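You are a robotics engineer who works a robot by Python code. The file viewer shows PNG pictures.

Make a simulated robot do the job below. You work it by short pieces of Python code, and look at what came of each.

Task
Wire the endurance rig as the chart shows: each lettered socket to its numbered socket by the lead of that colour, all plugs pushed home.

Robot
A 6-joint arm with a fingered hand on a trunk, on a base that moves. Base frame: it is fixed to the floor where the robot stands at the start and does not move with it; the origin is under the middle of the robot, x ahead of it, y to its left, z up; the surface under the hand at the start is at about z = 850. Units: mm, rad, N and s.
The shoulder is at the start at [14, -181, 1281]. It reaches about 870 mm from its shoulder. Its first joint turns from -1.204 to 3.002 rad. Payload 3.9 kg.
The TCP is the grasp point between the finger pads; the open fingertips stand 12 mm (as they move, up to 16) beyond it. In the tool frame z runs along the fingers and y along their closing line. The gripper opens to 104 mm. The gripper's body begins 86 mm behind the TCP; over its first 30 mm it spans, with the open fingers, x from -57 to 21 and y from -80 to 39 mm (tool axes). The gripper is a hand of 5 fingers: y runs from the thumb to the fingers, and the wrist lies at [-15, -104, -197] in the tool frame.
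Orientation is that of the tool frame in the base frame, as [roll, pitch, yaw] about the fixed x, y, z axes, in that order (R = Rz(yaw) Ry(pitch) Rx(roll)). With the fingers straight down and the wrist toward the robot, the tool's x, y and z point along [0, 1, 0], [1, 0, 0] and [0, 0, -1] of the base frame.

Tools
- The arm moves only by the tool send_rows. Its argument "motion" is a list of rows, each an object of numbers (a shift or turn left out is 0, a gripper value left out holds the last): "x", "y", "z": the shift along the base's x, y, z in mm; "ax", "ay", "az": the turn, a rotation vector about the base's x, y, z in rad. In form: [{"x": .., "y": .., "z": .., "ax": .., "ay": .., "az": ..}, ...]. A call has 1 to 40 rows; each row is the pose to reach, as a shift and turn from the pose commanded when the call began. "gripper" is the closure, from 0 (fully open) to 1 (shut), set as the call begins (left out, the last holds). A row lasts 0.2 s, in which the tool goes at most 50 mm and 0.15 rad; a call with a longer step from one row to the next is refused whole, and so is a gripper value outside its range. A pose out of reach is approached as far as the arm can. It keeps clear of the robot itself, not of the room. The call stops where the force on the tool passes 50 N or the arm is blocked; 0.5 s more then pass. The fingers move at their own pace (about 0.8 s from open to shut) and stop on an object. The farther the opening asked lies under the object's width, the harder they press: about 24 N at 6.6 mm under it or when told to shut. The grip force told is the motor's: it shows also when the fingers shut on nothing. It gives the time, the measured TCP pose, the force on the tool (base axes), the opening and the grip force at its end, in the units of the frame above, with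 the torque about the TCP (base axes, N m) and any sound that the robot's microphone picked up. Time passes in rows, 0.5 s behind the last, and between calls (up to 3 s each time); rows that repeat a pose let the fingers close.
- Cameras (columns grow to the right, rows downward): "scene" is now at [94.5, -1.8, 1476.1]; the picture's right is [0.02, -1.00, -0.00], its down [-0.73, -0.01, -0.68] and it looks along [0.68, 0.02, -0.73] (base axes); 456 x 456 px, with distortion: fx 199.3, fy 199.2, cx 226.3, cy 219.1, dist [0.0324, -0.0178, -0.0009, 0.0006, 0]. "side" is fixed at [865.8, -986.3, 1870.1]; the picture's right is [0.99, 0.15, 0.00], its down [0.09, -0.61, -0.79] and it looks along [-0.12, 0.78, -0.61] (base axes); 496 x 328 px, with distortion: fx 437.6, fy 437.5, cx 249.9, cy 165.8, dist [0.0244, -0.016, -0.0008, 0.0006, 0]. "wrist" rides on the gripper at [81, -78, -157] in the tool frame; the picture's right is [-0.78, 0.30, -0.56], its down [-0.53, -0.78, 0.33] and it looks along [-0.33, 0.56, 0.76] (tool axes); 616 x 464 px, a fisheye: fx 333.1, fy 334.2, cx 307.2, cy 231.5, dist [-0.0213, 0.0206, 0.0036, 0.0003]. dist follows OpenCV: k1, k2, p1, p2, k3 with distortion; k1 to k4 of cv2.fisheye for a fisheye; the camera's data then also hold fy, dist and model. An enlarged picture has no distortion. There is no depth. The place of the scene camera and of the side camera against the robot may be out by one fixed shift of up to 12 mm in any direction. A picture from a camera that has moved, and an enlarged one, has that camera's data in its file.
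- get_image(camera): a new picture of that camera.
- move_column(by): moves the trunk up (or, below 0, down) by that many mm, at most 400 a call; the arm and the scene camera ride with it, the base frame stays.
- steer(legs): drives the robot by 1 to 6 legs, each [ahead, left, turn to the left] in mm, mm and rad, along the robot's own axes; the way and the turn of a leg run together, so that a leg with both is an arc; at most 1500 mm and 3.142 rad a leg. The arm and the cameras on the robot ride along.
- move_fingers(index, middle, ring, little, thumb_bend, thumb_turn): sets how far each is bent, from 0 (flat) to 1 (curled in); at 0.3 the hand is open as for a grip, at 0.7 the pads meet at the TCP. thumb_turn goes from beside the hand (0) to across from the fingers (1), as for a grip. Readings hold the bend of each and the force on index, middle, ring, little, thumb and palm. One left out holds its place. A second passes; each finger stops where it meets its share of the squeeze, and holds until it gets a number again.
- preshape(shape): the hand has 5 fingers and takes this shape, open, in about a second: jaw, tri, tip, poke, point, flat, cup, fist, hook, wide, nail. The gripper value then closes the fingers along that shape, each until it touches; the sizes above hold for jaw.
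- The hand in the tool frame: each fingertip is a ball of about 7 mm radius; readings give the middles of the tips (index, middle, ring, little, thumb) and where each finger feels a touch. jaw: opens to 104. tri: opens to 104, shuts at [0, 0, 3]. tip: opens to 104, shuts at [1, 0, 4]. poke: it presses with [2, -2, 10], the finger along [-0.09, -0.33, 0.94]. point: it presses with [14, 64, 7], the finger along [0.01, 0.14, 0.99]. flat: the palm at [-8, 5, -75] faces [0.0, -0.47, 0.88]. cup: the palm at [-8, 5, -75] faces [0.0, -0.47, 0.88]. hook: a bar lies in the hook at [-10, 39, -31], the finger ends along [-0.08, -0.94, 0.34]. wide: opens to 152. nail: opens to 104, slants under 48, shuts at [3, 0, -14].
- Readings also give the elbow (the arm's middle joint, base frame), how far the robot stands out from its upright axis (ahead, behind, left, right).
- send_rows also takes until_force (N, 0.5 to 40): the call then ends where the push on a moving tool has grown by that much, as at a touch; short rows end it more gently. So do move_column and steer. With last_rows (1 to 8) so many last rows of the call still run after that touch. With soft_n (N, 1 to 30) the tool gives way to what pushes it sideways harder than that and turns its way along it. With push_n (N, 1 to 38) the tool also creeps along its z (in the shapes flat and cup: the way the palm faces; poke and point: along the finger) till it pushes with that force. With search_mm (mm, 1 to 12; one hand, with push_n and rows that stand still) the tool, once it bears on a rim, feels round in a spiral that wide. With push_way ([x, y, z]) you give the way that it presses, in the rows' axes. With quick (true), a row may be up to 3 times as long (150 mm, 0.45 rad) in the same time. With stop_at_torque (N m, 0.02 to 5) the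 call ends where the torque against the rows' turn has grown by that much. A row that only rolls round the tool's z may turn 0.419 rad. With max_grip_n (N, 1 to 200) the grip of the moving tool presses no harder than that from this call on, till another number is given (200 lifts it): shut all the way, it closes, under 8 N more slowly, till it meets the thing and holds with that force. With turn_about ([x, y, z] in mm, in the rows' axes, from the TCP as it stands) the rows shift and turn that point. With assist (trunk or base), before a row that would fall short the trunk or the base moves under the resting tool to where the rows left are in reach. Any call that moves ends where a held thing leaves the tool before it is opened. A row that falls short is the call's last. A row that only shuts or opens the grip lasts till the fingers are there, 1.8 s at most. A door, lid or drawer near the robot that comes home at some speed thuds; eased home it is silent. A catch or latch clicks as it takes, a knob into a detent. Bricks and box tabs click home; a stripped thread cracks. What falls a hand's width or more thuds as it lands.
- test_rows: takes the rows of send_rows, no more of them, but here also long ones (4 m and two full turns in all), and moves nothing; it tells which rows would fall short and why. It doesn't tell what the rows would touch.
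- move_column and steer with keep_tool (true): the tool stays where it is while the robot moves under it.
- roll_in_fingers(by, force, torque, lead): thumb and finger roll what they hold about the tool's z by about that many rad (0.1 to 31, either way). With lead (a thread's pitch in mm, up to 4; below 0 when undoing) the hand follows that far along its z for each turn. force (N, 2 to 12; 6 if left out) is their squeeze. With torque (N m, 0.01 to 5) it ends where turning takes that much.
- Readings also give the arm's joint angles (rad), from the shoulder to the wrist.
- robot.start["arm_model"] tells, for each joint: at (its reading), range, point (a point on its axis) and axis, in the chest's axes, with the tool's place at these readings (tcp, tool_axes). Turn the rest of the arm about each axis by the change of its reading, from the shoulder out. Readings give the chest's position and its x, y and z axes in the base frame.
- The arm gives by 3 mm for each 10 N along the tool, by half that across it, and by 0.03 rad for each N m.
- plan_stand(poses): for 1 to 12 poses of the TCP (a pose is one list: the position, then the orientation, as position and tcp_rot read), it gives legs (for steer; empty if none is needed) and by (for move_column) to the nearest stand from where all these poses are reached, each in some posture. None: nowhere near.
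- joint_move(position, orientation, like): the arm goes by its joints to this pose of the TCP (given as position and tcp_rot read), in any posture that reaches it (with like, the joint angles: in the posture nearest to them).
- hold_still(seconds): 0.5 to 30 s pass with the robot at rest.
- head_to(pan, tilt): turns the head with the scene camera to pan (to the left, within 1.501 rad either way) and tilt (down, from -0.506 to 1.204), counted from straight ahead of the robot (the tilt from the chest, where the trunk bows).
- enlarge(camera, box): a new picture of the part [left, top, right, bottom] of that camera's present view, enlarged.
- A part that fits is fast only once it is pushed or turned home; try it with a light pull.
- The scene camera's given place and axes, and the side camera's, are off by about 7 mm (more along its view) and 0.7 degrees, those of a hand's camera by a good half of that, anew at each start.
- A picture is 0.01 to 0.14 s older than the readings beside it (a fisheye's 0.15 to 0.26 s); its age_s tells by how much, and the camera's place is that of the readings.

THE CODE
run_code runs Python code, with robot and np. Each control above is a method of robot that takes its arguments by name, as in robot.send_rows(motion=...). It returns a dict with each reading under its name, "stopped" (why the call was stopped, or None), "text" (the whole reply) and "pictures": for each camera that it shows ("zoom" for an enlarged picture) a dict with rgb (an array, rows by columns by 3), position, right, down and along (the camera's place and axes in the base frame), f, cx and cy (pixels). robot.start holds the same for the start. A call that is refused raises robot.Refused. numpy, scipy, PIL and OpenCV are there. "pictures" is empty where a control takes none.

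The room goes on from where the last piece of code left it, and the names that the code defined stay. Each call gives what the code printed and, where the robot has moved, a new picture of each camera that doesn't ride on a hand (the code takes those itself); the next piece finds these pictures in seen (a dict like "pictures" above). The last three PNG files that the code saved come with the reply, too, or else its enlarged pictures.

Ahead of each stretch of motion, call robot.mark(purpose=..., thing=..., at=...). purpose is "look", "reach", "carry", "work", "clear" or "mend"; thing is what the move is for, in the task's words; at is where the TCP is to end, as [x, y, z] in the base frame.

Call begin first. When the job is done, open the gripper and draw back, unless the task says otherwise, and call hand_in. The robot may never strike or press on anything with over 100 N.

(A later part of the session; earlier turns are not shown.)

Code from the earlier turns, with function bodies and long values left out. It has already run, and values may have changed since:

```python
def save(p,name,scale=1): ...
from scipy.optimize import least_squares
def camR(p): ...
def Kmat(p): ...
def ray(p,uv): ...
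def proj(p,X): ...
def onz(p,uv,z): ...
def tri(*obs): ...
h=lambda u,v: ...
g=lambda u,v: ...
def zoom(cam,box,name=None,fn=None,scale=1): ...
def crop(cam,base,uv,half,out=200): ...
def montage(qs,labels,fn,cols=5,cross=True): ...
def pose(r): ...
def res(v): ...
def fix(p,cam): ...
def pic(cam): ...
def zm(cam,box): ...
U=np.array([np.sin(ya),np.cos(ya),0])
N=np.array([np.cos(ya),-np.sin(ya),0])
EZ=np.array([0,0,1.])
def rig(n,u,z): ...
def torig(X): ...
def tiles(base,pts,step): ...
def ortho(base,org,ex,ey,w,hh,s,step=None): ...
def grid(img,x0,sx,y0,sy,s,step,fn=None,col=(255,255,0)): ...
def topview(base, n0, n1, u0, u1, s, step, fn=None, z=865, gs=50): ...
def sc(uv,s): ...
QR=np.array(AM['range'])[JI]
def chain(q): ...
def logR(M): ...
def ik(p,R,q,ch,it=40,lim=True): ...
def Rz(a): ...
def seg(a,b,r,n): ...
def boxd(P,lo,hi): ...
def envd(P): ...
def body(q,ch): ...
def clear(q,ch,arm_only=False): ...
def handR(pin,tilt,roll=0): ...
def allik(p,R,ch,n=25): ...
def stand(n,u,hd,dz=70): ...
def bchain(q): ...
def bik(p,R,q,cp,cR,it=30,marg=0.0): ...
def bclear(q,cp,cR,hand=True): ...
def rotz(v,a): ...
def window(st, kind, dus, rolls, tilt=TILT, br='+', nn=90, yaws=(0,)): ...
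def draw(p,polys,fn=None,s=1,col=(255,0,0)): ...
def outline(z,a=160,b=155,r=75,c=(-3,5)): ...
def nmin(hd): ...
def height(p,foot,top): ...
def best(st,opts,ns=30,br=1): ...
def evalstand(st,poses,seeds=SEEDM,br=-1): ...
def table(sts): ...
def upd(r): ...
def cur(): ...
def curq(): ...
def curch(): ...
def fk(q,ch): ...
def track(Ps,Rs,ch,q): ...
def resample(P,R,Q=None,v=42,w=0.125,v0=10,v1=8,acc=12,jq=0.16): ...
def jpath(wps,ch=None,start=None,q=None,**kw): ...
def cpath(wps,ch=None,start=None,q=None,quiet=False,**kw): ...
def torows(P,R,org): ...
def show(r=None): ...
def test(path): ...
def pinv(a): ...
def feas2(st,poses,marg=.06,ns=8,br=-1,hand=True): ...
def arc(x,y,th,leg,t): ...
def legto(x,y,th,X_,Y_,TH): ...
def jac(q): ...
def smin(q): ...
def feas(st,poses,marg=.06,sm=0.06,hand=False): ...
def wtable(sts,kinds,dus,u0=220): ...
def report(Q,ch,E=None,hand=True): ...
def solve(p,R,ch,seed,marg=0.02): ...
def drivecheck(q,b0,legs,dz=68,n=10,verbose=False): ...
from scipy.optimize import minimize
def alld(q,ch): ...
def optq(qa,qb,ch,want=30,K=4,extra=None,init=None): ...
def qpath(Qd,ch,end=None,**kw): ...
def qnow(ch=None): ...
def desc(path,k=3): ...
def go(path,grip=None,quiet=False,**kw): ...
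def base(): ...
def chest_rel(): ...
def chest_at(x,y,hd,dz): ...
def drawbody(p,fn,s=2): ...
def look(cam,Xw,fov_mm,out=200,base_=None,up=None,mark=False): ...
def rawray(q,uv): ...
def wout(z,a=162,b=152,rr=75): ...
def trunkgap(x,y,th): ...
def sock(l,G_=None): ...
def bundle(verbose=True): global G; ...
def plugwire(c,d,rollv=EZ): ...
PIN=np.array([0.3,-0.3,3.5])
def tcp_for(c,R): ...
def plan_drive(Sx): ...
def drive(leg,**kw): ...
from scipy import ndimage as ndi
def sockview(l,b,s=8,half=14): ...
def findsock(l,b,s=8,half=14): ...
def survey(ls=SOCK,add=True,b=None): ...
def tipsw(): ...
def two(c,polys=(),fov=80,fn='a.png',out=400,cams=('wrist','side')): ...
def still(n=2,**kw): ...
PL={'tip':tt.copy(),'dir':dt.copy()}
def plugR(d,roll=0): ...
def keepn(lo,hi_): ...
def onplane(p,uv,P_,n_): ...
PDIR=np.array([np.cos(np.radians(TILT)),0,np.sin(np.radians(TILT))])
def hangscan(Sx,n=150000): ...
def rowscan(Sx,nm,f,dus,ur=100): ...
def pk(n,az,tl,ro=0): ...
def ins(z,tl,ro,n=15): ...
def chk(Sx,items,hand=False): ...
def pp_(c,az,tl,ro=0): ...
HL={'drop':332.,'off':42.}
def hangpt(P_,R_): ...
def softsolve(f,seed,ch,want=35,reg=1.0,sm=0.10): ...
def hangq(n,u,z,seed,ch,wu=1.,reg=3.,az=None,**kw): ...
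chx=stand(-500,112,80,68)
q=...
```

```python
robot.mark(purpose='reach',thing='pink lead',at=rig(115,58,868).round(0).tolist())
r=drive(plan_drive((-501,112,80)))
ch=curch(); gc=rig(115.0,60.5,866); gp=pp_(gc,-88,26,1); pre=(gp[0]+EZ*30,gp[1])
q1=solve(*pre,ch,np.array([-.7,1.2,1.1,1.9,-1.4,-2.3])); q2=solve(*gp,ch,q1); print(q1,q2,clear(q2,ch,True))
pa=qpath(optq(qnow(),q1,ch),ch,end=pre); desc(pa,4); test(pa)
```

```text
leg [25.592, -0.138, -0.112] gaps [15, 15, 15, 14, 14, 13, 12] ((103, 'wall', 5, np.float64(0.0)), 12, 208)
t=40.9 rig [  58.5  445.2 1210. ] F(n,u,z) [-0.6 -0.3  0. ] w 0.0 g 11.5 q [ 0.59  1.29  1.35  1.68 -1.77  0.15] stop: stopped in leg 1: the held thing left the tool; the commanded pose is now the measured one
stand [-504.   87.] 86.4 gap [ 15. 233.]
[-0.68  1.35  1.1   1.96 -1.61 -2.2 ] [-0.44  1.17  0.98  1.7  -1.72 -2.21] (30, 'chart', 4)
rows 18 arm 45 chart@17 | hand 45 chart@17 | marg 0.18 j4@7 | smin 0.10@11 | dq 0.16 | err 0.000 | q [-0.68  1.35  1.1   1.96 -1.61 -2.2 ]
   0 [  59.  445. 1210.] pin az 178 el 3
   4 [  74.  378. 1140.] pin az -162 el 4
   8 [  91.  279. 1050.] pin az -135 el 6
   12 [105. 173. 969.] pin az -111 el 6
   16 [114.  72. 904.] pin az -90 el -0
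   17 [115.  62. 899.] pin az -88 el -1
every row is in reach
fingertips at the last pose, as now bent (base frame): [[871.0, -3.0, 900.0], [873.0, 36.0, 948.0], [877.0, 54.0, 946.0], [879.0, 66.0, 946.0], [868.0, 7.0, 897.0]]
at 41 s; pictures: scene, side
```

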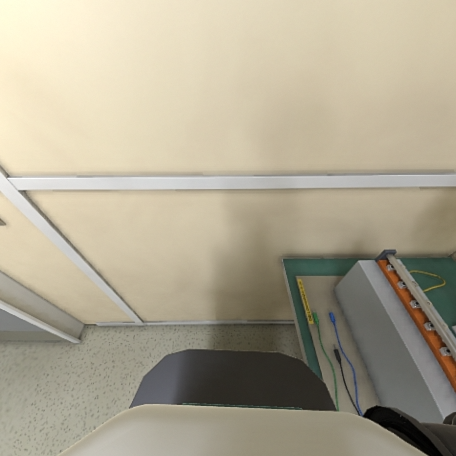

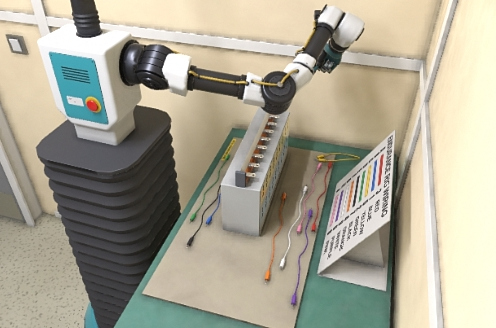

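```python
r=drive(plan_drive((-501,112,80)))
def ok(path,arm=18):
    Q=path[2]; ch=curch(); n=len(Q); c,k=bclear(Q,np.tile(ch[0],(n,1)),np.tile(ch[1],(n,1,1)),False)
    e=np.linalg.norm(fk(Q,ch)[0]-path[0],axis=1).max()
    good=c.min()>=arm and smin(Q).min()>0.04 and e<1.0
    if not good: raise RuntimeError('path not ok: clear %.0f smin %.2f err %.1f'%(c.min(),smin(Q).min(),e))
    return path
if not r['stopped']:
    ch=curch(); q1=solve(*pre,ch,q1); q2=solve(*gp,ch,q1); print(q1,q2,clear(q2,ch,True))
    pa=ok(qpath(optq(qnow(),q1,ch),ch,end=pre)); r=go(pa,grip=0.84); print(cur()[0]-pre[0],r['fingertips'][0],r['fingertips'][4])
    W=pic('wrist'); survey(b=W); T=tipsw()
    topview(W,85,145,20,100,8,60,'a.png',z=865.7,gs=10); print(torig(T[[0,4]]))
    two(gc+EZ*12,[T[0],T[4]]+plugwire(gc,-U),90,'b.png')
```

```text
leg [25.592, -0.138, -0.112] gaps [15, 15, 15, 14, 14, 13, 12] ((103, 'wall', 5, np.float64(0.0)), 12, 208)
t=42.4 rig [  97.2  407.3 1210.7] F(n,u,z) [0.3 0.2 0.4] w 0.0 g 12.1 q [ 0.59  1.29  1.35  1.68 -1.77  0.15] stop: None
stand [-502.  112.] 80.3 gap [ 13. 208.]
[-0.44  1.25  1.13  1.72 -1.76 -2.15] [-0.26  1.1   1.    1.49 -1.84 -2.2 ] (18, 'bar', 2)
rows 18 arm 45 chart@17 | hand 45 chart@17 | marg 0.11 j4@9 | smin 0.12@11 | dq 0.16 | err 0.000 | q [-0.44  1.25  1.13  1.72 -1.76 -2.15]
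t=47.0 rig [114.7  60.8 897.5] F(n,u,z) [ 0.3 -0.6 -0.1] w 16.0 g 0.0 q [-0.46  1.26  1.14  1.74 -1.74 -2.14] stop: None
[-0.06 -1.46 -1.51] [1.1, 15.3, 4.4] [0.2, -15.7, 3.0]
A du 2.02 dz 1.58 r 8.11 inl 72 | B du 1.80 dz 1.51 r 8.10 inl 72 | C du 1.52 dz 1.48 r 8.11 inl 72 | D du 1.44 dz 1.41 r 8.15 inl 72 | 1 du 1.89 dz 1.96 r 8.10 inl 72 | 2 du 1.68 dz 1.93 r 8.09 inl 72 | 4 du 1.31 dz 1.88 r 8.15 inl 72 | 5 du 1.03 dz 1.84 r 8.15 inl 72 | 6 du 0.69 dz 1.82 r 8.14 inl 72 | 
[[ 99.52  57.49 893.82]
 [130.45  59.79 895.09]]
at 47 s; pictures: scene, side, a.png, b.png
```

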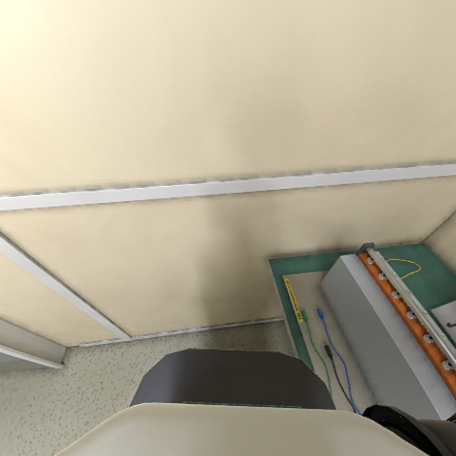

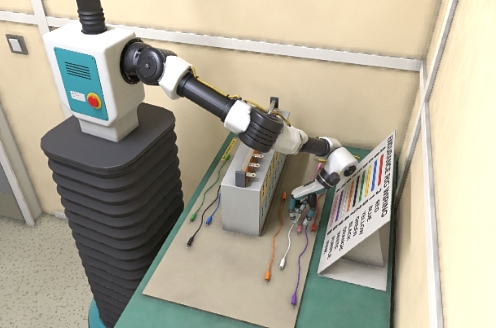

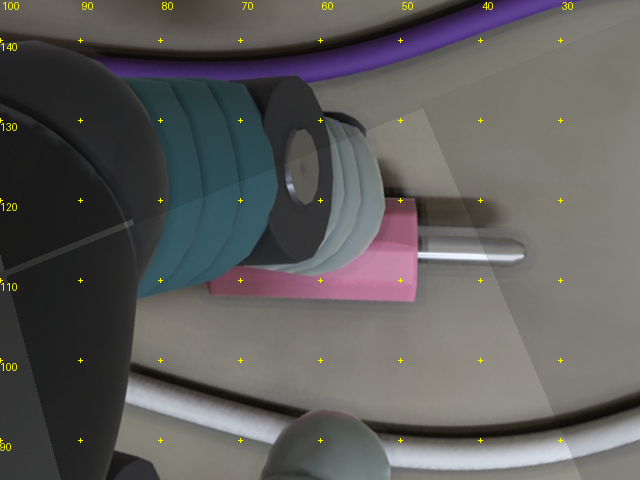

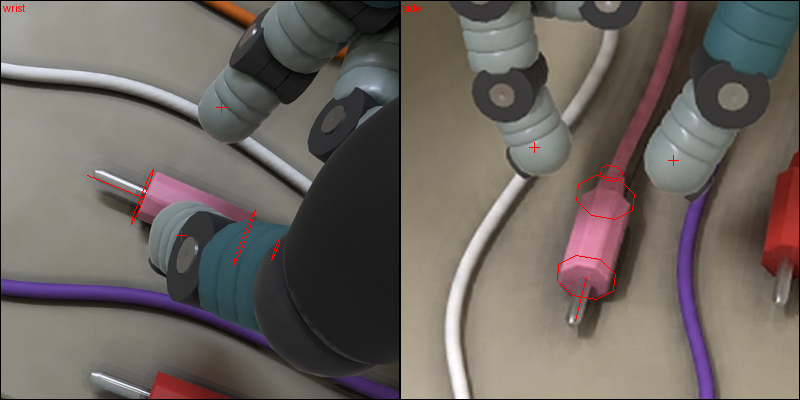

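```python
gc=rig(113.5,61.5,866); gp=pp_(gc,-89,25,1)
print(clear(solve(*gp,ch,curq()),ch,True))
pa=cpath([(gp[0]+EZ*4,gp[1]),(gp[0]-EZ*2.5,gp[1])],v=8,v0=5,v1=2,acc=1.0)
r=go(pa,until_force=2.5); T=tipsw(); print(torig(T[[0,4]]),r['finger forces'],r['elbow'])
def touch(r): print([l for l in r['text'].split('\n') if l.startswith('touch') or 'sound' in l or 'leant' in l])
touch(r)
QQ=two(gc,[T[0],T[4]],70,'b.png')
```

```text
(23, 'bar', 2)
rows 8 arm 18 bar@7 | hand 18 bar@7 | marg 0.18 j4@7 | smin 0.13@0 | dq 0.03 | err 0.000 | q [-0.25  1.1   1.    1.5  -1.83 -2.2 ]
t=49.0 rig [113.5  63.4 871.4] F(n,u,z) [-0.2 -0.2  0. ] w 16.3 g 0.1 q [-0.31  1.14  1.05  1.56 -1.81 -2.18] stop: stopped in row 7: the force on the tool changed by as much as was asked; the commanded pose now lies on the row's line, as far along as the tool got
[[ 98.34  60.09 867.72]
 [129.27  62.42 868.95]] [0.2, 0.1, 0.0, 0.0, 0.5, 0.0] [723.9, -17.9, 1209.6]
['touch: [-, -, -, -, [-5.0, -17.3, 11.9]]']
at 49 s; pictures: scene, side, b.png
```

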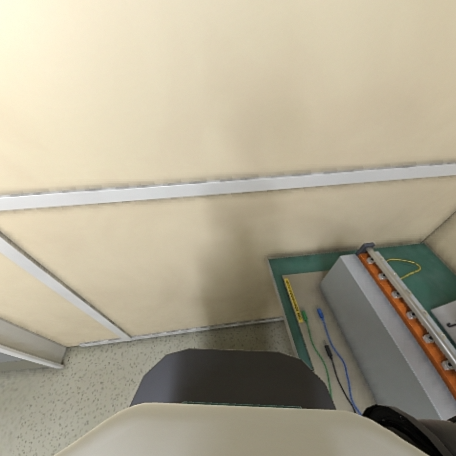

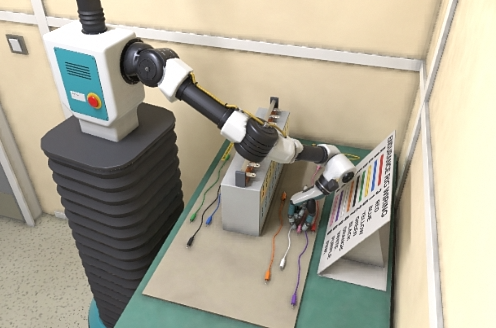

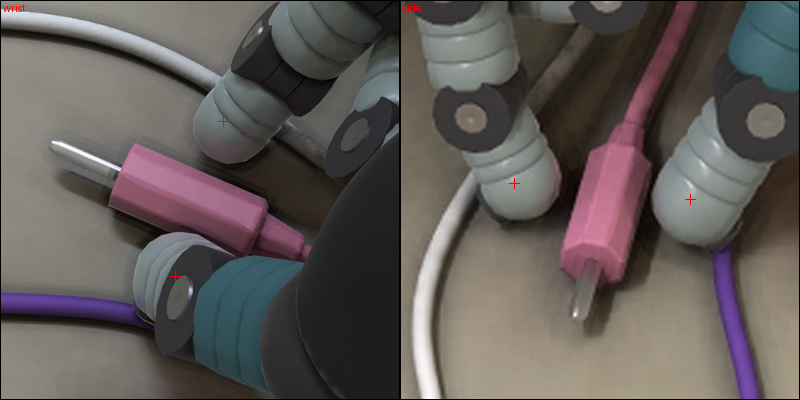

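```python
r=still(2,push_n=3,push_way=[0,0,-1])
r=still(3,gripper=1.0,max_grip_n=12,push_n=3,push_way=[0,0,-1]); print(r['fingertips'][0],r['fingertips'][4],r['finger forces']); touch(r); print(torig(tipsw()[[0,4]]))
QQ=two(gc,[],70,'b.png',420)
```

```text
t=49.8 rig [113.6  63.2 871.3] F(n,u,z) [-0.3  1.3  3.5] w 16.4 g 0.2 q [-0.3   1.13  1.04  1.55 -1.81 -2.18] stop: None
t=51.0 rig [112.7  63.9 870.4] F(n,u,z) [-1.2  0.7  1.4] w 5.1 g 11.7 q [-0.33  1.14  1.06  1.58 -1.79 -2.17] stop: None
[1.8, 8.3, 4.9] [-0.1, -11.2, 1.6] [10.7, 0.2, 0.0, 0.0, 10.3, 0.0]
['touch: [[1.1, 5.2, 5.8], -, -, -, [-0.1, -5.9, 3.5]]']
[[104.59  60.07 866.57]
 [123.98  63.59 869.12]]
at 51 s; pictures: scene, side, b.png
```

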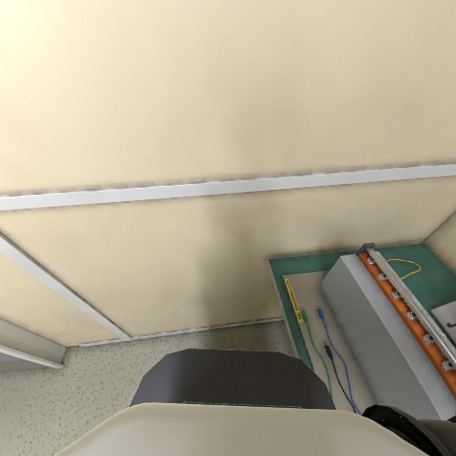

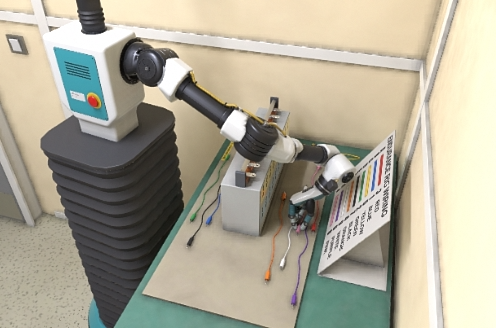

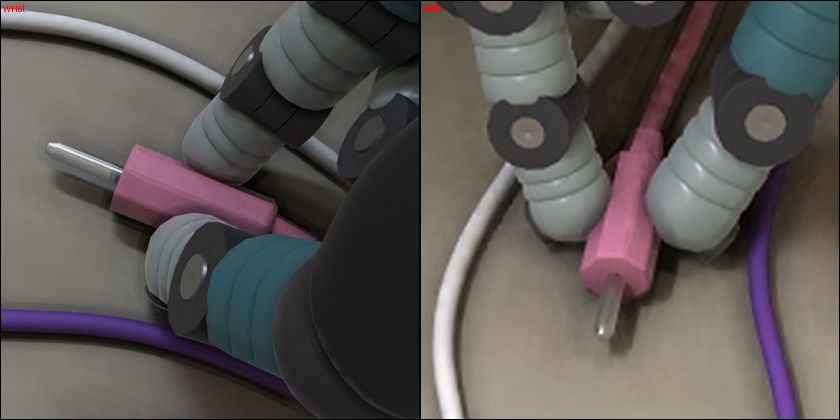

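```python
def inhand(QQ,tipw,tips_,fw,fs):
    pp,R_=cur(); Tp,e1=tri((QQ[0],tipw),(QQ[1],tips_)); F_,e2=tri((QQ[0],fw),(QQ[1],fs))
    tt=R_.T@(Tp-pp); ft=R_.T@(F_-pp); dt=(tt-ft)/np.linalg.norm(tt-ft); s=(ft-PIN)@dt
    print('tip',tt,e1,'face',ft,e2,'len %.1f'%np.linalg.norm(tt-ft),'dir',dt,'tilt %.1f'%np.degrees(np.arctan2(dt[2],dt[0])),'axis at pinch',ft-dt*s,'from face %.1f'%s)
    return tt,dt
PL['tip'],PL['dir']=inhand(QQ,(48,148),(183,337),(122,172),(195,279))
PDIR=np.array([np.cos(np.radians(25)),0,np.sin(np.radians(25))])
ch=curch(); q=np.array([.3,1.4,1.4,2.1,-1.8,.8]); QH=[]
for n,u,z in ((52,318,885),(52,318,856),(110,322,822),(150,335,740)): q=hangq(n,u,z,q,ch,wu=.7); QH.append(q)
pp,R_=cur(); up=(pp+EZ*25+U*6,R_); qu=solve(*up,ch,curq())
Qa=optq(qu,QH[0],ch,extra=keepn(0,135)); 
def join(*Qs):
    Q=np.vstack(Qs); s=np.r_[0,np.cumsum(np.linalg.norm(np.diff(Q,axis=0),axis=1)+1e-9)]; g_=np.linspace(0,s[-1],240)
    Q=np.stack([np.interp(g_,s,Q[:,i]) for i in range(6)],1)
    E=np.vstack([2*Q[0]-Q[12:0:-1],Q,2*Q[-1]-Q[-2:-14:-1]]); return ndi.gaussian_filter1d(E,2.5,axis=0)[12:-12]
pa=qpath(join(qnow()[None],Qa),ch); desc(pa)
```

```text
tip [26.36 -0.24 17.93] [0.3, 0.3] face [14.94 -0.14 11.81] [0.5, 0.5] len 13.0 dir [ 0.88 -0.01  0.47] tilt 28.2 axis at pinch [ 0.1  -0.02  3.87] from face 16.8
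hang [ 52. 318. 885.] tcp [   3.  348. 1229.] az 151 el 13 [ 0.35  1.46  1.51  2.09 -1.91  0.78] (149, 'bar', 5) [0.1]
hang [ 52. 318. 856.] tcp [   2.  348. 1198.] az 152 el 11 [ 0.3   1.43  1.53  2.03 -1.89  0.76] (125, 'bar', 5) [0.11]
hang [110. 322. 822.] tcp [  66.  361. 1162.] az 141 el 8 [ 0.27  1.41  1.37  1.86 -1.77  0.71] (132, 'wall', 4) [0.1]
hang [150. 335. 740.] tcp [ 114.  381. 1081.] az 130 el 9 [ 0.22  1.29  1.22  1.71 -1.54  0.66] (92, 'bar', 2) [0.12]
rows 23 arm 23 bar@0 | hand 23 bar@0 | marg 0.10 j4@22 | smin 0.10@22 | dq 0.16 | err 0.000 | q [ 0.35  1.46  1.51  2.09 -1.91  0.78]
   0 [113.  64. 870.] pin az -89 el -2
   3 [108.  87. 912.] pin az -95 el 1
   6 [ 93. 135. 962.] pin az -112 el 10
   9 [  77.  183. 1013.] pin az -130 el 16
   12 [  59.  230. 1065.] pin az -150 el 18
   15 [  40.  274. 1120.] pin az -170 el 18
   18 [  21.  315. 1176.] pin az 170 el 15
   21 [   5.  345. 1222.] pin az 155 el 12
   22 [   3.  348. 1229.] pin az 153 el 12
at 51 s; pictures: none, as the robot has not moved
```

```python
robot.mark(purpose='carry',thing='pink lead',at=(sock('8')+N*17).round(0).tolist())
r=go(ok(pa)); print(r['fingertips'][0],r['fingertips'][4]); touch(r)
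def handview(fov=70,out=420):
    pp,R_=cur(); return look('wrist',pp+R_@np.array([10,0,9.]),fov,out)
p=zm('side',[255,70,355,210]); save(p,'a.png',1.6); pp,R_=cur()
q=handview(); draw(q,plugwire(pp+R_@(PL['tip']-27*PL['dir']),R_@PL['dir']),'b.png')
```

```text
t=56.7 rig [   3.   348.  1229.2] F(n,u,z) [-0.3  0.2  0.2] w 0.1 g 5.1 q [ 0.31  1.52  1.53  2.14 -1.86  0.77] stop: stopped in row 22: the held thing left the tool; the commanded pose is now the measured one
[2.4, 5.1, 3.6] [-0.7, -7.7, 2.6]
[]
at 57 s; pictures: scene, side, a.png, b.png
```

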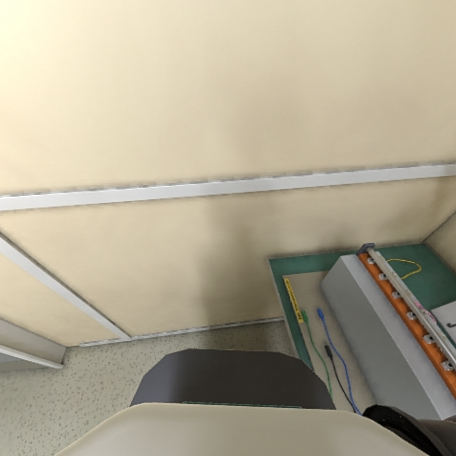

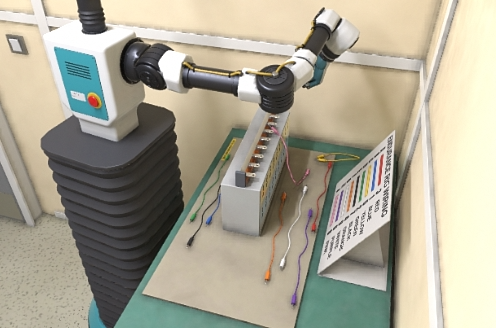

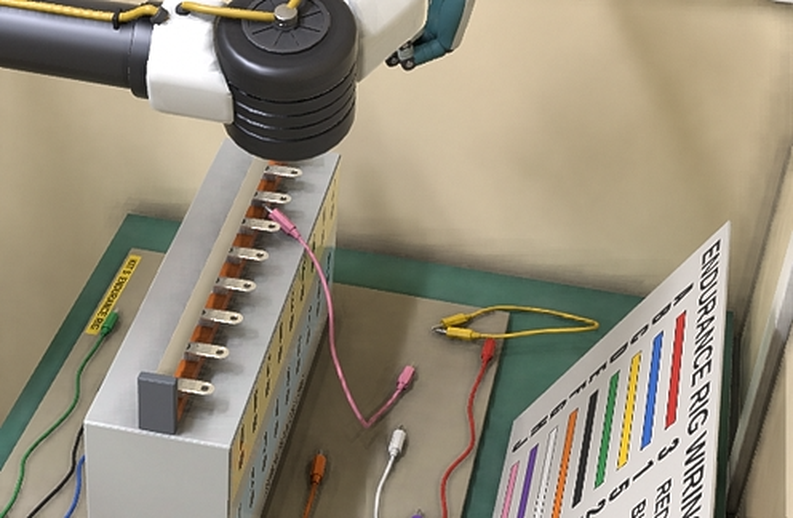

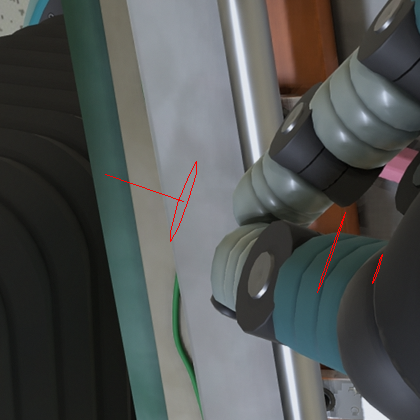

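```python
print(r['text'])
p=zm('side',[255,70,355,210]); save(p,'a.png',1.6); W=pic('wrist'); save(W,'b.png',1.2)
D=pic('side'); topview(D,-20,230,200,500,2.5,50,'c.png',z=865.7)
```

```text
clock: 56.7
position: [789.0, 298.2, 1229.2]
tcp_rot: [-2.096, -0.473, 2.144]
wrist_force: [-0.3, 0.2, 0.2]
torque: [-0.06, 0.0, -0.02]
grip_width: 0.1
grasp_force: 5.1
shape: tip
bend: [0.69, 0.93, 0.95, 0.96, 0.7, 1.0]
finger forces: [0.0, 0.0, 0.0, 0.0, 0.1, 0.1]
fingertips: [[2.4, 5.1, 3.6], [-9.2, -4.2, -46.8], [-24.7, -7.3, -55.3], [-36.9, -9.1, -62.3], [-0.7, -7.7, 2.6]]
joint angles: [0.309, 1.515, 0.0, 1.531, 2.136, -1.861, 0.773]
elbow: [765.6, 22.4, 1342.5]
joints allow a turn about the tool's z of: [0.175, -1.222]
trunk travel left (down, up): [-452.0, 5.0]
robot x, y, heading: [261.9, 116.8, 1.295]
stands out: [397.0, 324.0, 284.0, 661.0]
chest position: [259.4, 87.8, 1349.7]
chest axes: [[0.2739, 0.9618, -0.0003], [-0.9618, 0.2739, 0.0045], [0.0044, -0.0009, 1.0]]
head pan, tilt: [0.021, 0.803]
heard: thud
stops so far: 1
stopped in row 22: the held thing left the tool; the commanded pose is now the measured one
at 57 s; pictures: a.png, b.png, c.png
```

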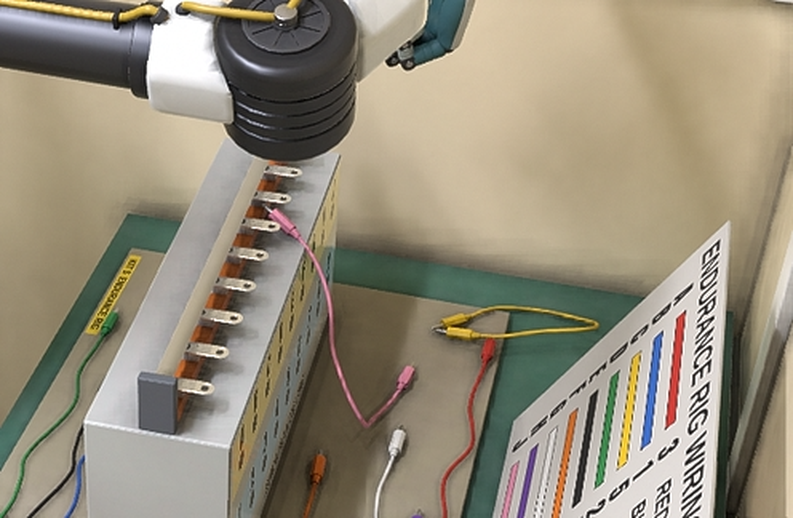

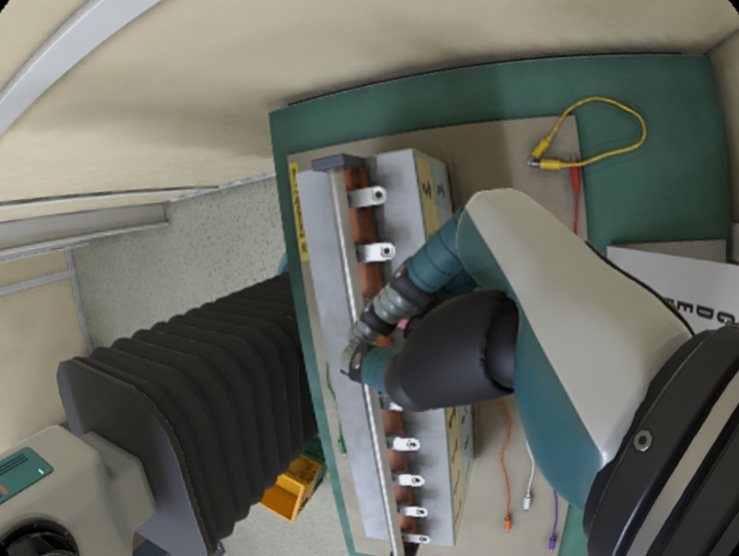

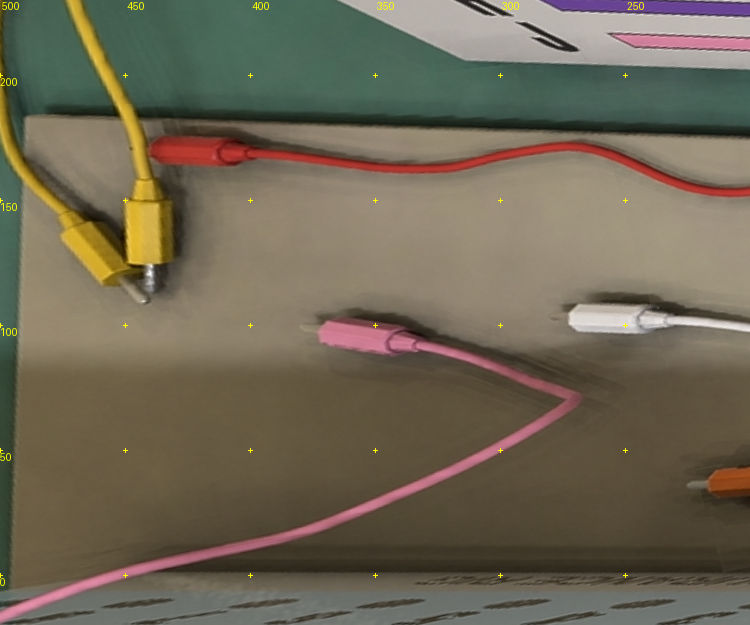

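```python
QQ=two(rig(-15,322,1078),[],110,'a.png',440,cams=('side','scene'))
pp,R_=cur(); q=look('scene',pp,200,440); save(q,'b.png'); save(pic('scene'),'c.png',1)
```

```text
at 57 s; pictures: a.png, b.png, c.png
```

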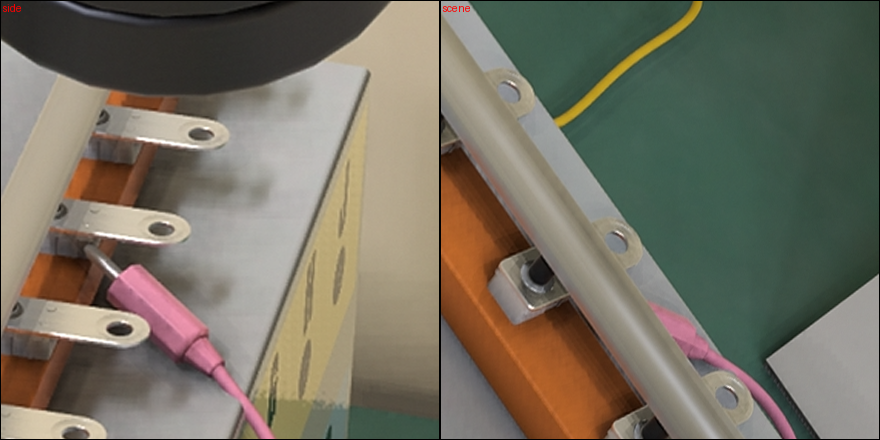

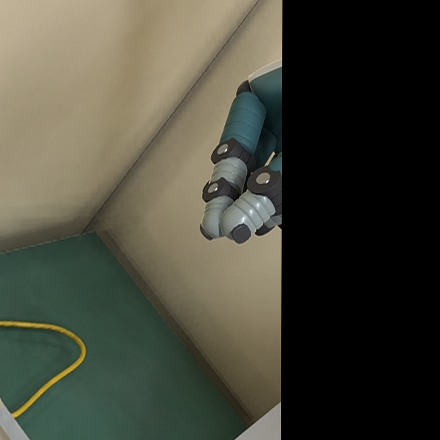

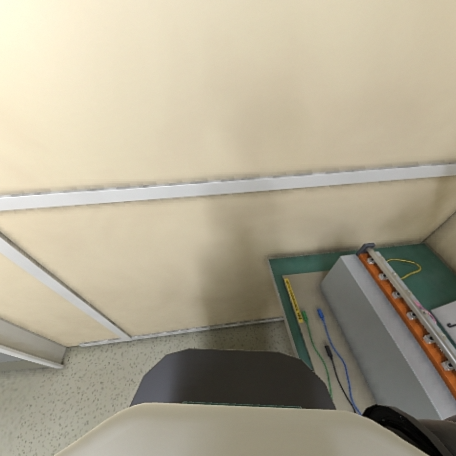

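```python
D=pic('side'); topview(D,-70,30,290,400,7,40,'a.png',z=1055.3,gs=10)
for uv in ((85,247),(122,281),(195,348),(216,372)): print(torig(onz(QQ[0],uv,1055.3)))
print(torig(tri((QQ[0],(216,372)),(QQ[1],(275,356)))[0]))
for uv in ((160,229),(190,231),(120,328),(150,331)): print('tab',torig(onz(QQ[0],uv,1072)))
```

```text
[ -51.96  335.6  1055.3 ]
[ -39.37  322.5  1055.3 ]
[ -15.15  297.33 1055.3 ]
[  -7.9   288.16 1055.3 ]
[  -7.21  288.68 1056.19]
tab [ -30.36  323.13 1072.  ]
tab [ -22.9   324.28 1072.  ]
tab [ -30.12  275.97 1072.  ]
tab [ -22.76  276.65 1072.  ]
at 57 s; pictures: a.png
```

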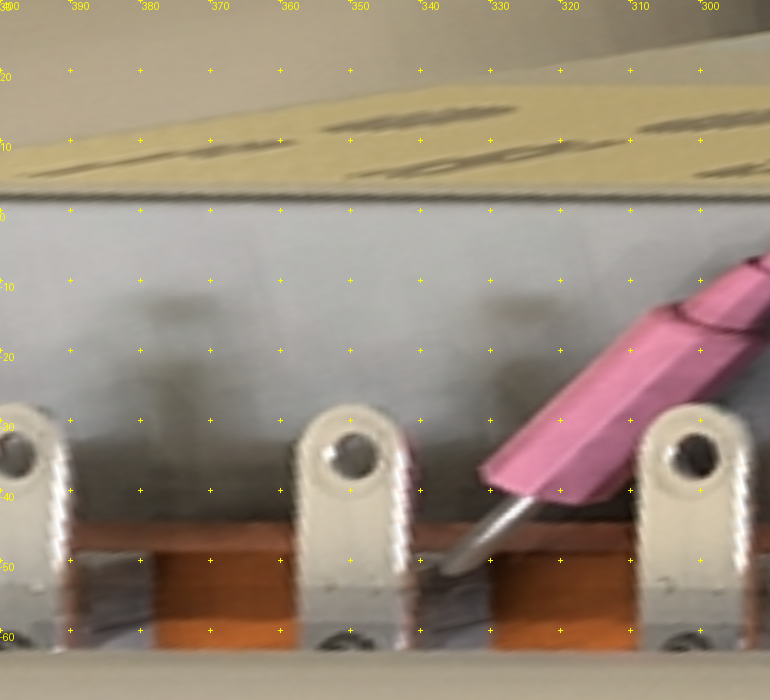

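```python
robot.mark(purpose='reach',thing='white lead',at=rig(90,-88,870).round(0).tolist())
topview(D,60,120,-130,-60,7,40,'c.png',z=865.7,gs=10)
ch=curch(); gc=rig(90.5,-88.5,867.5); gp=pp_(gc,-90,27,0); pre=(gp[0]+EZ*28,gp[1])
q1=solve(*pre,ch,np.array([-.9,1.2,1.1,1.9,-1.4,-2.3])); q2=solve(*gp,ch,q1); print(q1,q2,clear(q2,ch,True),smin(q2))
PINKC=lambda t,P,R:(np.maximum(95-P[...,0],0)**2*(P[...,2]<1120)*(P[...,1]>150)).sum(1)/500
pa=qpath(optq(qnow(),q1,ch,extra=PINKC),ch,end=pre); desc(pa,4); test(pa)
```

```text
Traceback (most recent call last):
  File "code72", line 5, in <module>
    q1=solve(*pre,ch,np.array([-.9,1.2,1.1,1.9,-1.4,-2.3])); q2=solve(*gp,ch,q1); print(q1,q2,clear(q2,ch,True),smin(q2))
                                                                ~~~~~^^^^^^^^^^^
  File "code25", line 9, in solve
    S_=np.vstack([seed,SEEDM]); n=len(S_)
ValueError: all the input array dimensions except for the concatenation axis must match exactly, but along dimension 1, the array at index 0 has size 1 and the array at index 1 has size 6
at 57 s; pictures: c.png
```

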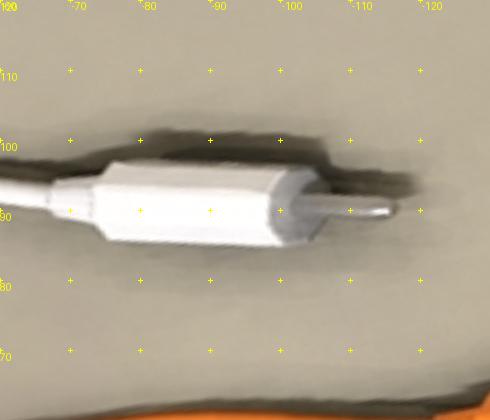

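```python
for Sx in (curch(),(-501,80,80,68),(-501,50,80,68),(-501,110,77,68)):
    print(Sx if len(Sx)==4 else 'here')
    chk(Sx,[('white',[pp_(rig(91,-88,z),az,27,0) for z,az in ((867,-90),(880,-90),(895,-90),(910,-90))]),
      ('mid',[pp_(rig(110,u,z),az,27,0) for u,z,az in ((-50,895,-95),(0,900,-100),(50,910,-110),(150,930,-130))]),
      ('9',[pp_(rig(n,420,920),180,27,ro) for n,ro in ((15,0),(15,-10),(15,-20),(45,-20))])])
```

```text
here
white     42 s0.13 m0.22 |  48 s0.11 m0.08 |    .    |    .   
mid       33 s0.11 m0.31 |  29 s0.11 m0.34 |  23 s0.11 m0.24 |  22 s0.10 m0.19
9         11 s0.24 m1.06 |  28 s0.23 m0.80 |  30 s0.22 m0.47 |  18 s0.22 m0.53
(-501, 80, 80, 68)
white     41 s0.13 m0.28 |  48 s0.10 m0.14 |    .    |    .   
mid       32 s0.11 m0.41 |  28 s0.12 m0.27 |  22 s0.12 m0.17 |  22 s0.11 m0.14
9        -21 s0.27 m0.92 |  -9 s0.26 m1.03 |  -3 s0.26 m0.73 |  -7 s0.23 m0.75
(-501, 50, 80, 68)
white     40 s0.13 m0.39 |  47 s0.11 m0.26 |    .    |    .   
mid       31 s0.12 m0.33 |  27 s0.13 m0.19 |  22 s0.12 m0.10 |  22 s0.09 m0.07
9        -34 s0.27 m0.84 | -28 s0.26 m1.02 | -23 s0.26 m0.90 | -20 s0.22 m0.90
(-501, 110, 77, 68)
white     41 s0.13 m0.34 |  48 s0.11 m0.20 |    .    |    .   
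mid       32 s0.11 m0.37 |  28 s0.12 m0.24 |  22 s0.12 m0.15 |  22 s0.11 m0.12
9        -22 s0.27 m0.91 |  -9 s0.27 m1.03 |  -3 s0.26 m0.73 |  -8 s0.24 m0.75
at 57 s; pictures: none, as the robot has not moved
```

```python
gc=rig(90.8,-88,867.5); gp=pp_(gc,-91,27,0); pre=(gp[0]+EZ*17+U*4,gp[1])
q1=solve(*pre,ch,np.array([-.9,1.2,1.1,1.9,-1.4,-2.3])); q2=solve(*gp,ch,q1); print(q1,q2,clear(q2,ch,True),smin(q2))
def low(zmin): return lambda t,P,R:(np.maximum(np.minimum(zmin,P[:,-1:,2]+(1-t)*200)-P[...,2],0)**2).sum(1)/100
ex=lambda t,P,R:PINKC(t,P,R)+low(897)(t,P,R)
pa=qpath(optq(qnow(),q1,ch,extra=ex,K=5),ch,end=pre); desc(pa,2); test(pa)
```

```text
[-1.1   1.42  1.13  2.19 -1.36 -2.44] [-0.93  1.29  1.08  1.99 -1.45 -2.4 ] (41, 'chart', 4) [0.13]
Traceback (most recent call last):
  File "code26", line 30, in optq
    v=minimize(f,np.zeros(K*6),jac=True,method='L-BFGS-B',options=dict(maxiter=60)).x
      ~~~~~~~~^^^^^^^^^^^^^^^^^^^^^^^^^^^^^^^^^^^^^^^^^^^^^^^^^^^^^^^^^^^^^^^^^^^^^
  File "code26", line 29, in f
    c=cost(np.vstack([v,v+1e-4*np.eye(len(v))])); return c[0],(c[1:]-c[0])/1e-4
  File "code26", line 26, in cost
    if extra: c+=extra(t,torig(P),R)
                 ~~~~~^^^^^^^^^^^^^^
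  File "code74", line 5, in <lambda>
    ex=lambda t,P,R:PINKC(t,P,R)+low(897)(t,P,R)
                    ^^^^^
NameError: name 'PINKC' is not defined
at 57 s; pictures: none, as the robot has not moved
```

```python
PINKC=lambda t,P,R:(np.maximum(95-P[...,0],0)**2*(P[...,2]<1120)*(P[...,1]>150)).sum(1)/500
pre=(gp[0]+EZ*16+U*10,gp[1]); q1=solve(*pre,ch,q1)
pa=qpath(optq(qnow(),q1,ch,extra=ex,K=5),ch,end=pre); desc(pa,2); test(pa)
```

```text
rows 24 arm 49 chart@21 | hand 48 table@23 | marg 0.07 j0@23 | smin 0.05@8 | dq 0.15 | err 0.000 | q [-1.08  1.41  1.13  2.17 -1.37 -2.42]
   0 [   3.  348. 1229.] pin az 153 el 12
   2 [  18.  335. 1212.] pin az 157 el 11
   4 [  47.  311. 1179.] pin az 166 el 10
   6 [  74.  285. 1141.] pin az 177 el 9
   8 [  93.  254. 1098.] pin az -172 el 8
   10 [ 102.  218. 1055.] pin az -160 el 9
   12 [ 105.  179. 1014.] pin az -147 el 10
   14 [107. 137. 979.] pin az -134 el 10
   16 [104.  88. 950.] pin az -121 el 10
   18 [ 98.  32. 925.] pin az -110 el 9
   20 [ 92. -25. 903.] pin az -100 el 5
   22 [ 91. -67. 889.] pin az -93 el 1
   23 [ 91. -76. 886.] pin az -91 el 0
every row is in reach
fingertips at the last pose, as now bent (base frame): [[827.0, -136.0, 884.0], [839.0, -103.0, 927.0], [844.0, -86.0, 926.0], [847.0, -73.0, 926.0], [837.0, -135.0, 884.0]]
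at 57 s; pictures: scene, side
```

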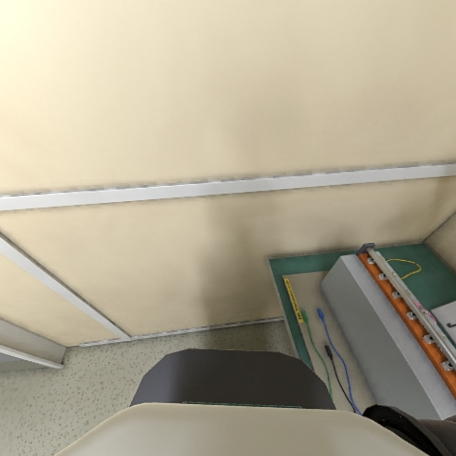

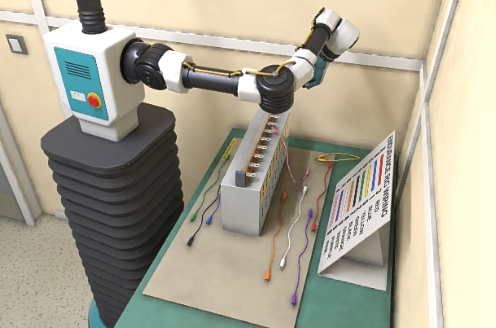

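```python
def optq(qa,qb,ch,want=30,K=5,extra=None):
    t=np.linspace(0,1,33); B=np.stack([np.sin(np.pi*(k+1)*t) for k in range(K)],1); base_=qa+(qb-qa)*t[:,None]
    d0=alld(np.array([qa,qb]),ch); ends=d0[0]; wa=np.minimum(want,np.minimum(ends[0][None]+t[:,None]*120,ends[1][None]+(1-t[:,None])*120))
    dmin=np.minimum(0.5,np.minimum(d0[3][0]+t,d0[3][1]+(1-t)))
    m0=np.minimum(base_-QR[:,0],QR[:,1]-base_); mm=np.minimum(.10,np.minimum(m0[0]+t[:,None],m0[-1]+1-t[:,None]))
    def cost(V):
        Q=base_[None]+np.einsum('tk,nkj->ntj',B,V.reshape(len(V),K,6)); n=len(V)
        d,P,R,det=alld(Q.reshape(-1,6),ch); d=d.reshape(n,len(t),-1);P=P.reshape(n,len(t),3);R=R.reshape(n,len(t),3,3)
        c=(np.maximum(wa-d,0)**2).sum((1,2))/300
        c+=32*((np.diff(Q,axis=1)**2).sum((1,2))*.3+(np.diff(P,axis=1)**2).sum((1,2))/250**2+(np.diff(R,axis=1)**2).sum((1,2,3))*.2)
        m=np.minimum(Q-QR[:,0],QR[:,1]-Q); c+=(np.maximum(mm-m,0)**2).sum((1,2))*300
        c+=(np.maximum(dmin-det.reshape(n,-1),0)**2).sum(1)*20
        if extra: c+=extra(t,torig(P),R)
        return c
    def f(v):
        c=cost(np.vstack([v,v+1e-5*np.eye(len(v))])); return c[0],(c[1:]-c[0])/1e-5
    v=minimize(f,np.zeros(K*6),jac=True,method='L-BFGS-B',options=dict(maxiter=80)).x
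    t2=np.linspace(0,1,120); B2=np.stack([np.sin(np.pi*(k+1)*t2) for k in range(K)],1)
    return qa+(qb-qa)*t2[:,None]+B2@v.reshape(K,6)
pa=ok(qpath(optq(qnow(),q1,ch,extra=ex),ch,end=pre)); desc(pa,4)
r=go(pa,grip=0.78,max_grip_n=200); print(cur()[0]-pre[0],r['fingertips']); T=tipsw()
two(gc+EZ*8,[T[0],T[4]]+plugwire(rig(90.8,-89.5,865.7),pinv(-91)),90,'b.png'); save(zm('side',[255,170,345,260]),'a.png',1.6)
```

```text
rows 24 arm 44 chart@19 | hand 44 chart@19 | marg 0.07 j0@23 | smin 0.09@17 | dq 0.15 | err 0.000 | q [-1.08  1.41  1.13  2.17 -1.37 -2.42]
   0 [   3.  348. 1229.] pin az 153 el 12
   4 [  52.  314. 1169.] pin az 164 el 15
   8 [  97.  243. 1094.] pin az -177 el 16
   12 [  95.  157. 1021.] pin az -151 el 19
   16 [ 97.  65. 961.] pin az -125 el 15
   20 [ 91. -32. 907.] pin az -102 el 6
   23 [ 91. -76. 886.] pin az -91 el 0
t=62.1 rig [ 90.8 -77.  885.2] F(n,u,z) [ 0.2 -0.3 -0.1] w 23.1 g 0.1 q [-1.15  1.46  1.15  2.25 -1.32 -2.44] stop: None
[ 0.17 -0.87 -1.28] [[-0.3, 18.2, 3.2], [-9.1, -3.0, -47.2], [-24.7, -7.3, -55.3], [-35.9, -8.6, -62.2], [-0.5, -19.3, 3.2]]
at 62 s; pictures: scene, side, b.png, a.png
```

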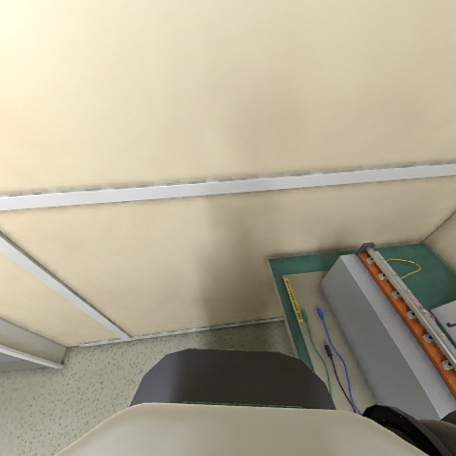

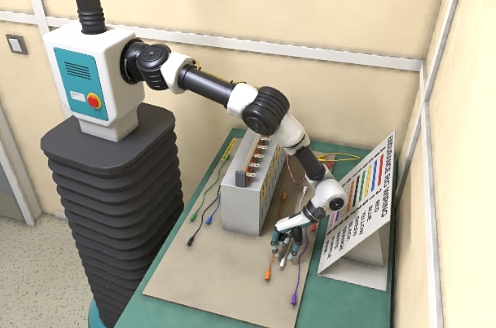

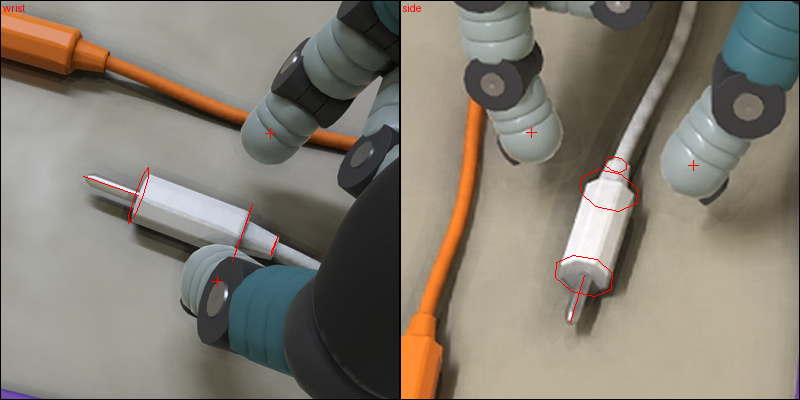

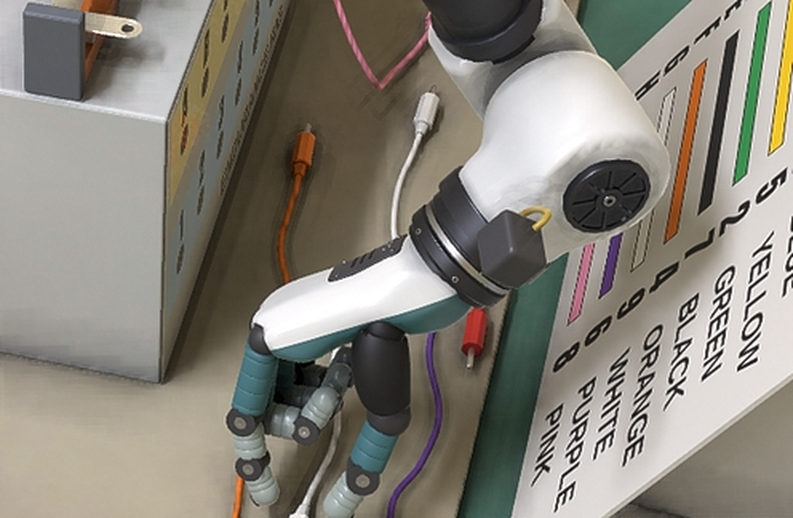

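```python
def touch(r): print([l for l in r['text'].split('\n') if l.startswith(('touch','heard')) or 'leant' in l])
pa=cpath([(gp[0]+EZ*5,gp[1]),(gp[0]-EZ*3,gp[1])],v=7,v0=5,v1=2,acc=1.0)
r=go(pa,until_force=2.5); touch(r); print(torig(tipsw()[[0,4]]))
r=still(4,gripper=1.0,push_n=3,push_way=[0,0,-1]); print(r['fingertips'][0],r['fingertips'][4],r['finger forces'],r['bend']); touch(r); print(torig(tipsw()[[0,4]]))
def hv():
    pp,R_=cur(); c=pp+R_@np.array([8,0,8.]); return [look('wrist',c,60,330),look('side',c,60,330,up=EZ)]
H0=hv()
pp,R_=cur(); r=go(cpath([(pp+EZ*10+U*10,R_)],v=6,v0=4,v1=3,quiet=True)); print(r['fingertips'][0],r['fingertips'][4],r['finger forces'],r['bend']); touch(r)
H1=hv()
r=upd(robot.hold_still(seconds=2)); show(); print(r['fingertips'][0],r['fingertips'][4],r['finger forces'],r['bend']); touch(r)
H2=hv()
montage([H0[0],H1[0],H2[0],H0[1],H1[1],H2[1]],['shut','lift','+2s']*2,'a.png',3)
```

```text
rows 7 arm 39 chart@6 | hand 29 table@6 | marg 0.09 j0@1 | smin 0.10@0 | dq 0.04 | err 0.000 | q [-0.92  1.29  1.08  1.98 -1.45 -2.4 ]
t=63.9 rig [ 91.7 -86.1 872.2] F(n,u,z) [ 0.5 -0.3  2.8] w 23.4 g 0.0 q [-1.01  1.34  1.12  2.07 -1.4  -2.41] stop: stopped in row 6: the force on the tool changed by as much as was asked; the commanded pose now lies on the row's line, as far along as the tool got
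['touch: [[-5.6, 18.3, 11.4], -, -, -, [-5.0, -21.3, 11.0]]']
[[ 73.45 -87.05 869.25]
 [110.63 -88.85 870.47]]
t=66.3 rig [ 90.2 -83.6 872.5] F(n,u,z) [-0.7  0.1  3.9] w 2.7 g 8.6 q [-1.01  1.35  1.12  2.08 -1.4  -2.41] stop: None
[2.2, 6.4, 3.9] [0.7, -10.7, 2.7] [16.4, 0.0, 0.0, 0.1, 15.6, 0.0] [0.7, 1.0, 1.0, 1.0, 0.67, 1.0]
['touch: [[-0.2, 3.0, 6.7], -, -, -, [-0.3, -7.0, 5.2]]']
[[ 83.73 -87.22 870.04]
 [100.86 -85.6  870.39]]
t=67.7 rig [ 90.2 -76.4 880.3] F(n,u,z) [-0.7  0.4  0.4] w 0.0 g 24.5 q [-1.1   1.43  1.15  2.19 -1.35 -2.42] stop: stopped in row 3: the held thing left the tool; the commanded pose is now the measured one
[1.7, 4.1, 3.7] [-0.2, -5.1, 3.2] [0.0, 0.0, 0.0, 0.1, 0.0, 0.1] [0.7, 0.94, 0.96, 0.97, 0.7, 1.0]
[]
t=70.1 rig [ 90.4 -76.2 880.3] F(n,u,z) [-0.3 -0.   0.1] w 0.0 g 23.8 q [-1.1   1.43  1.15  2.19 -1.35 -2.42] stop: None
[1.3, 2.9, 3.6] [-2.4, -4.4, 1.7] [0.0, 0.0, 0.0, 0.0, 0.1, 0.1] [0.7, 1.0, 1.0, 1.0, 0.7, 1.0]
[]
at 71 s; pictures: scene, side, a.png
```

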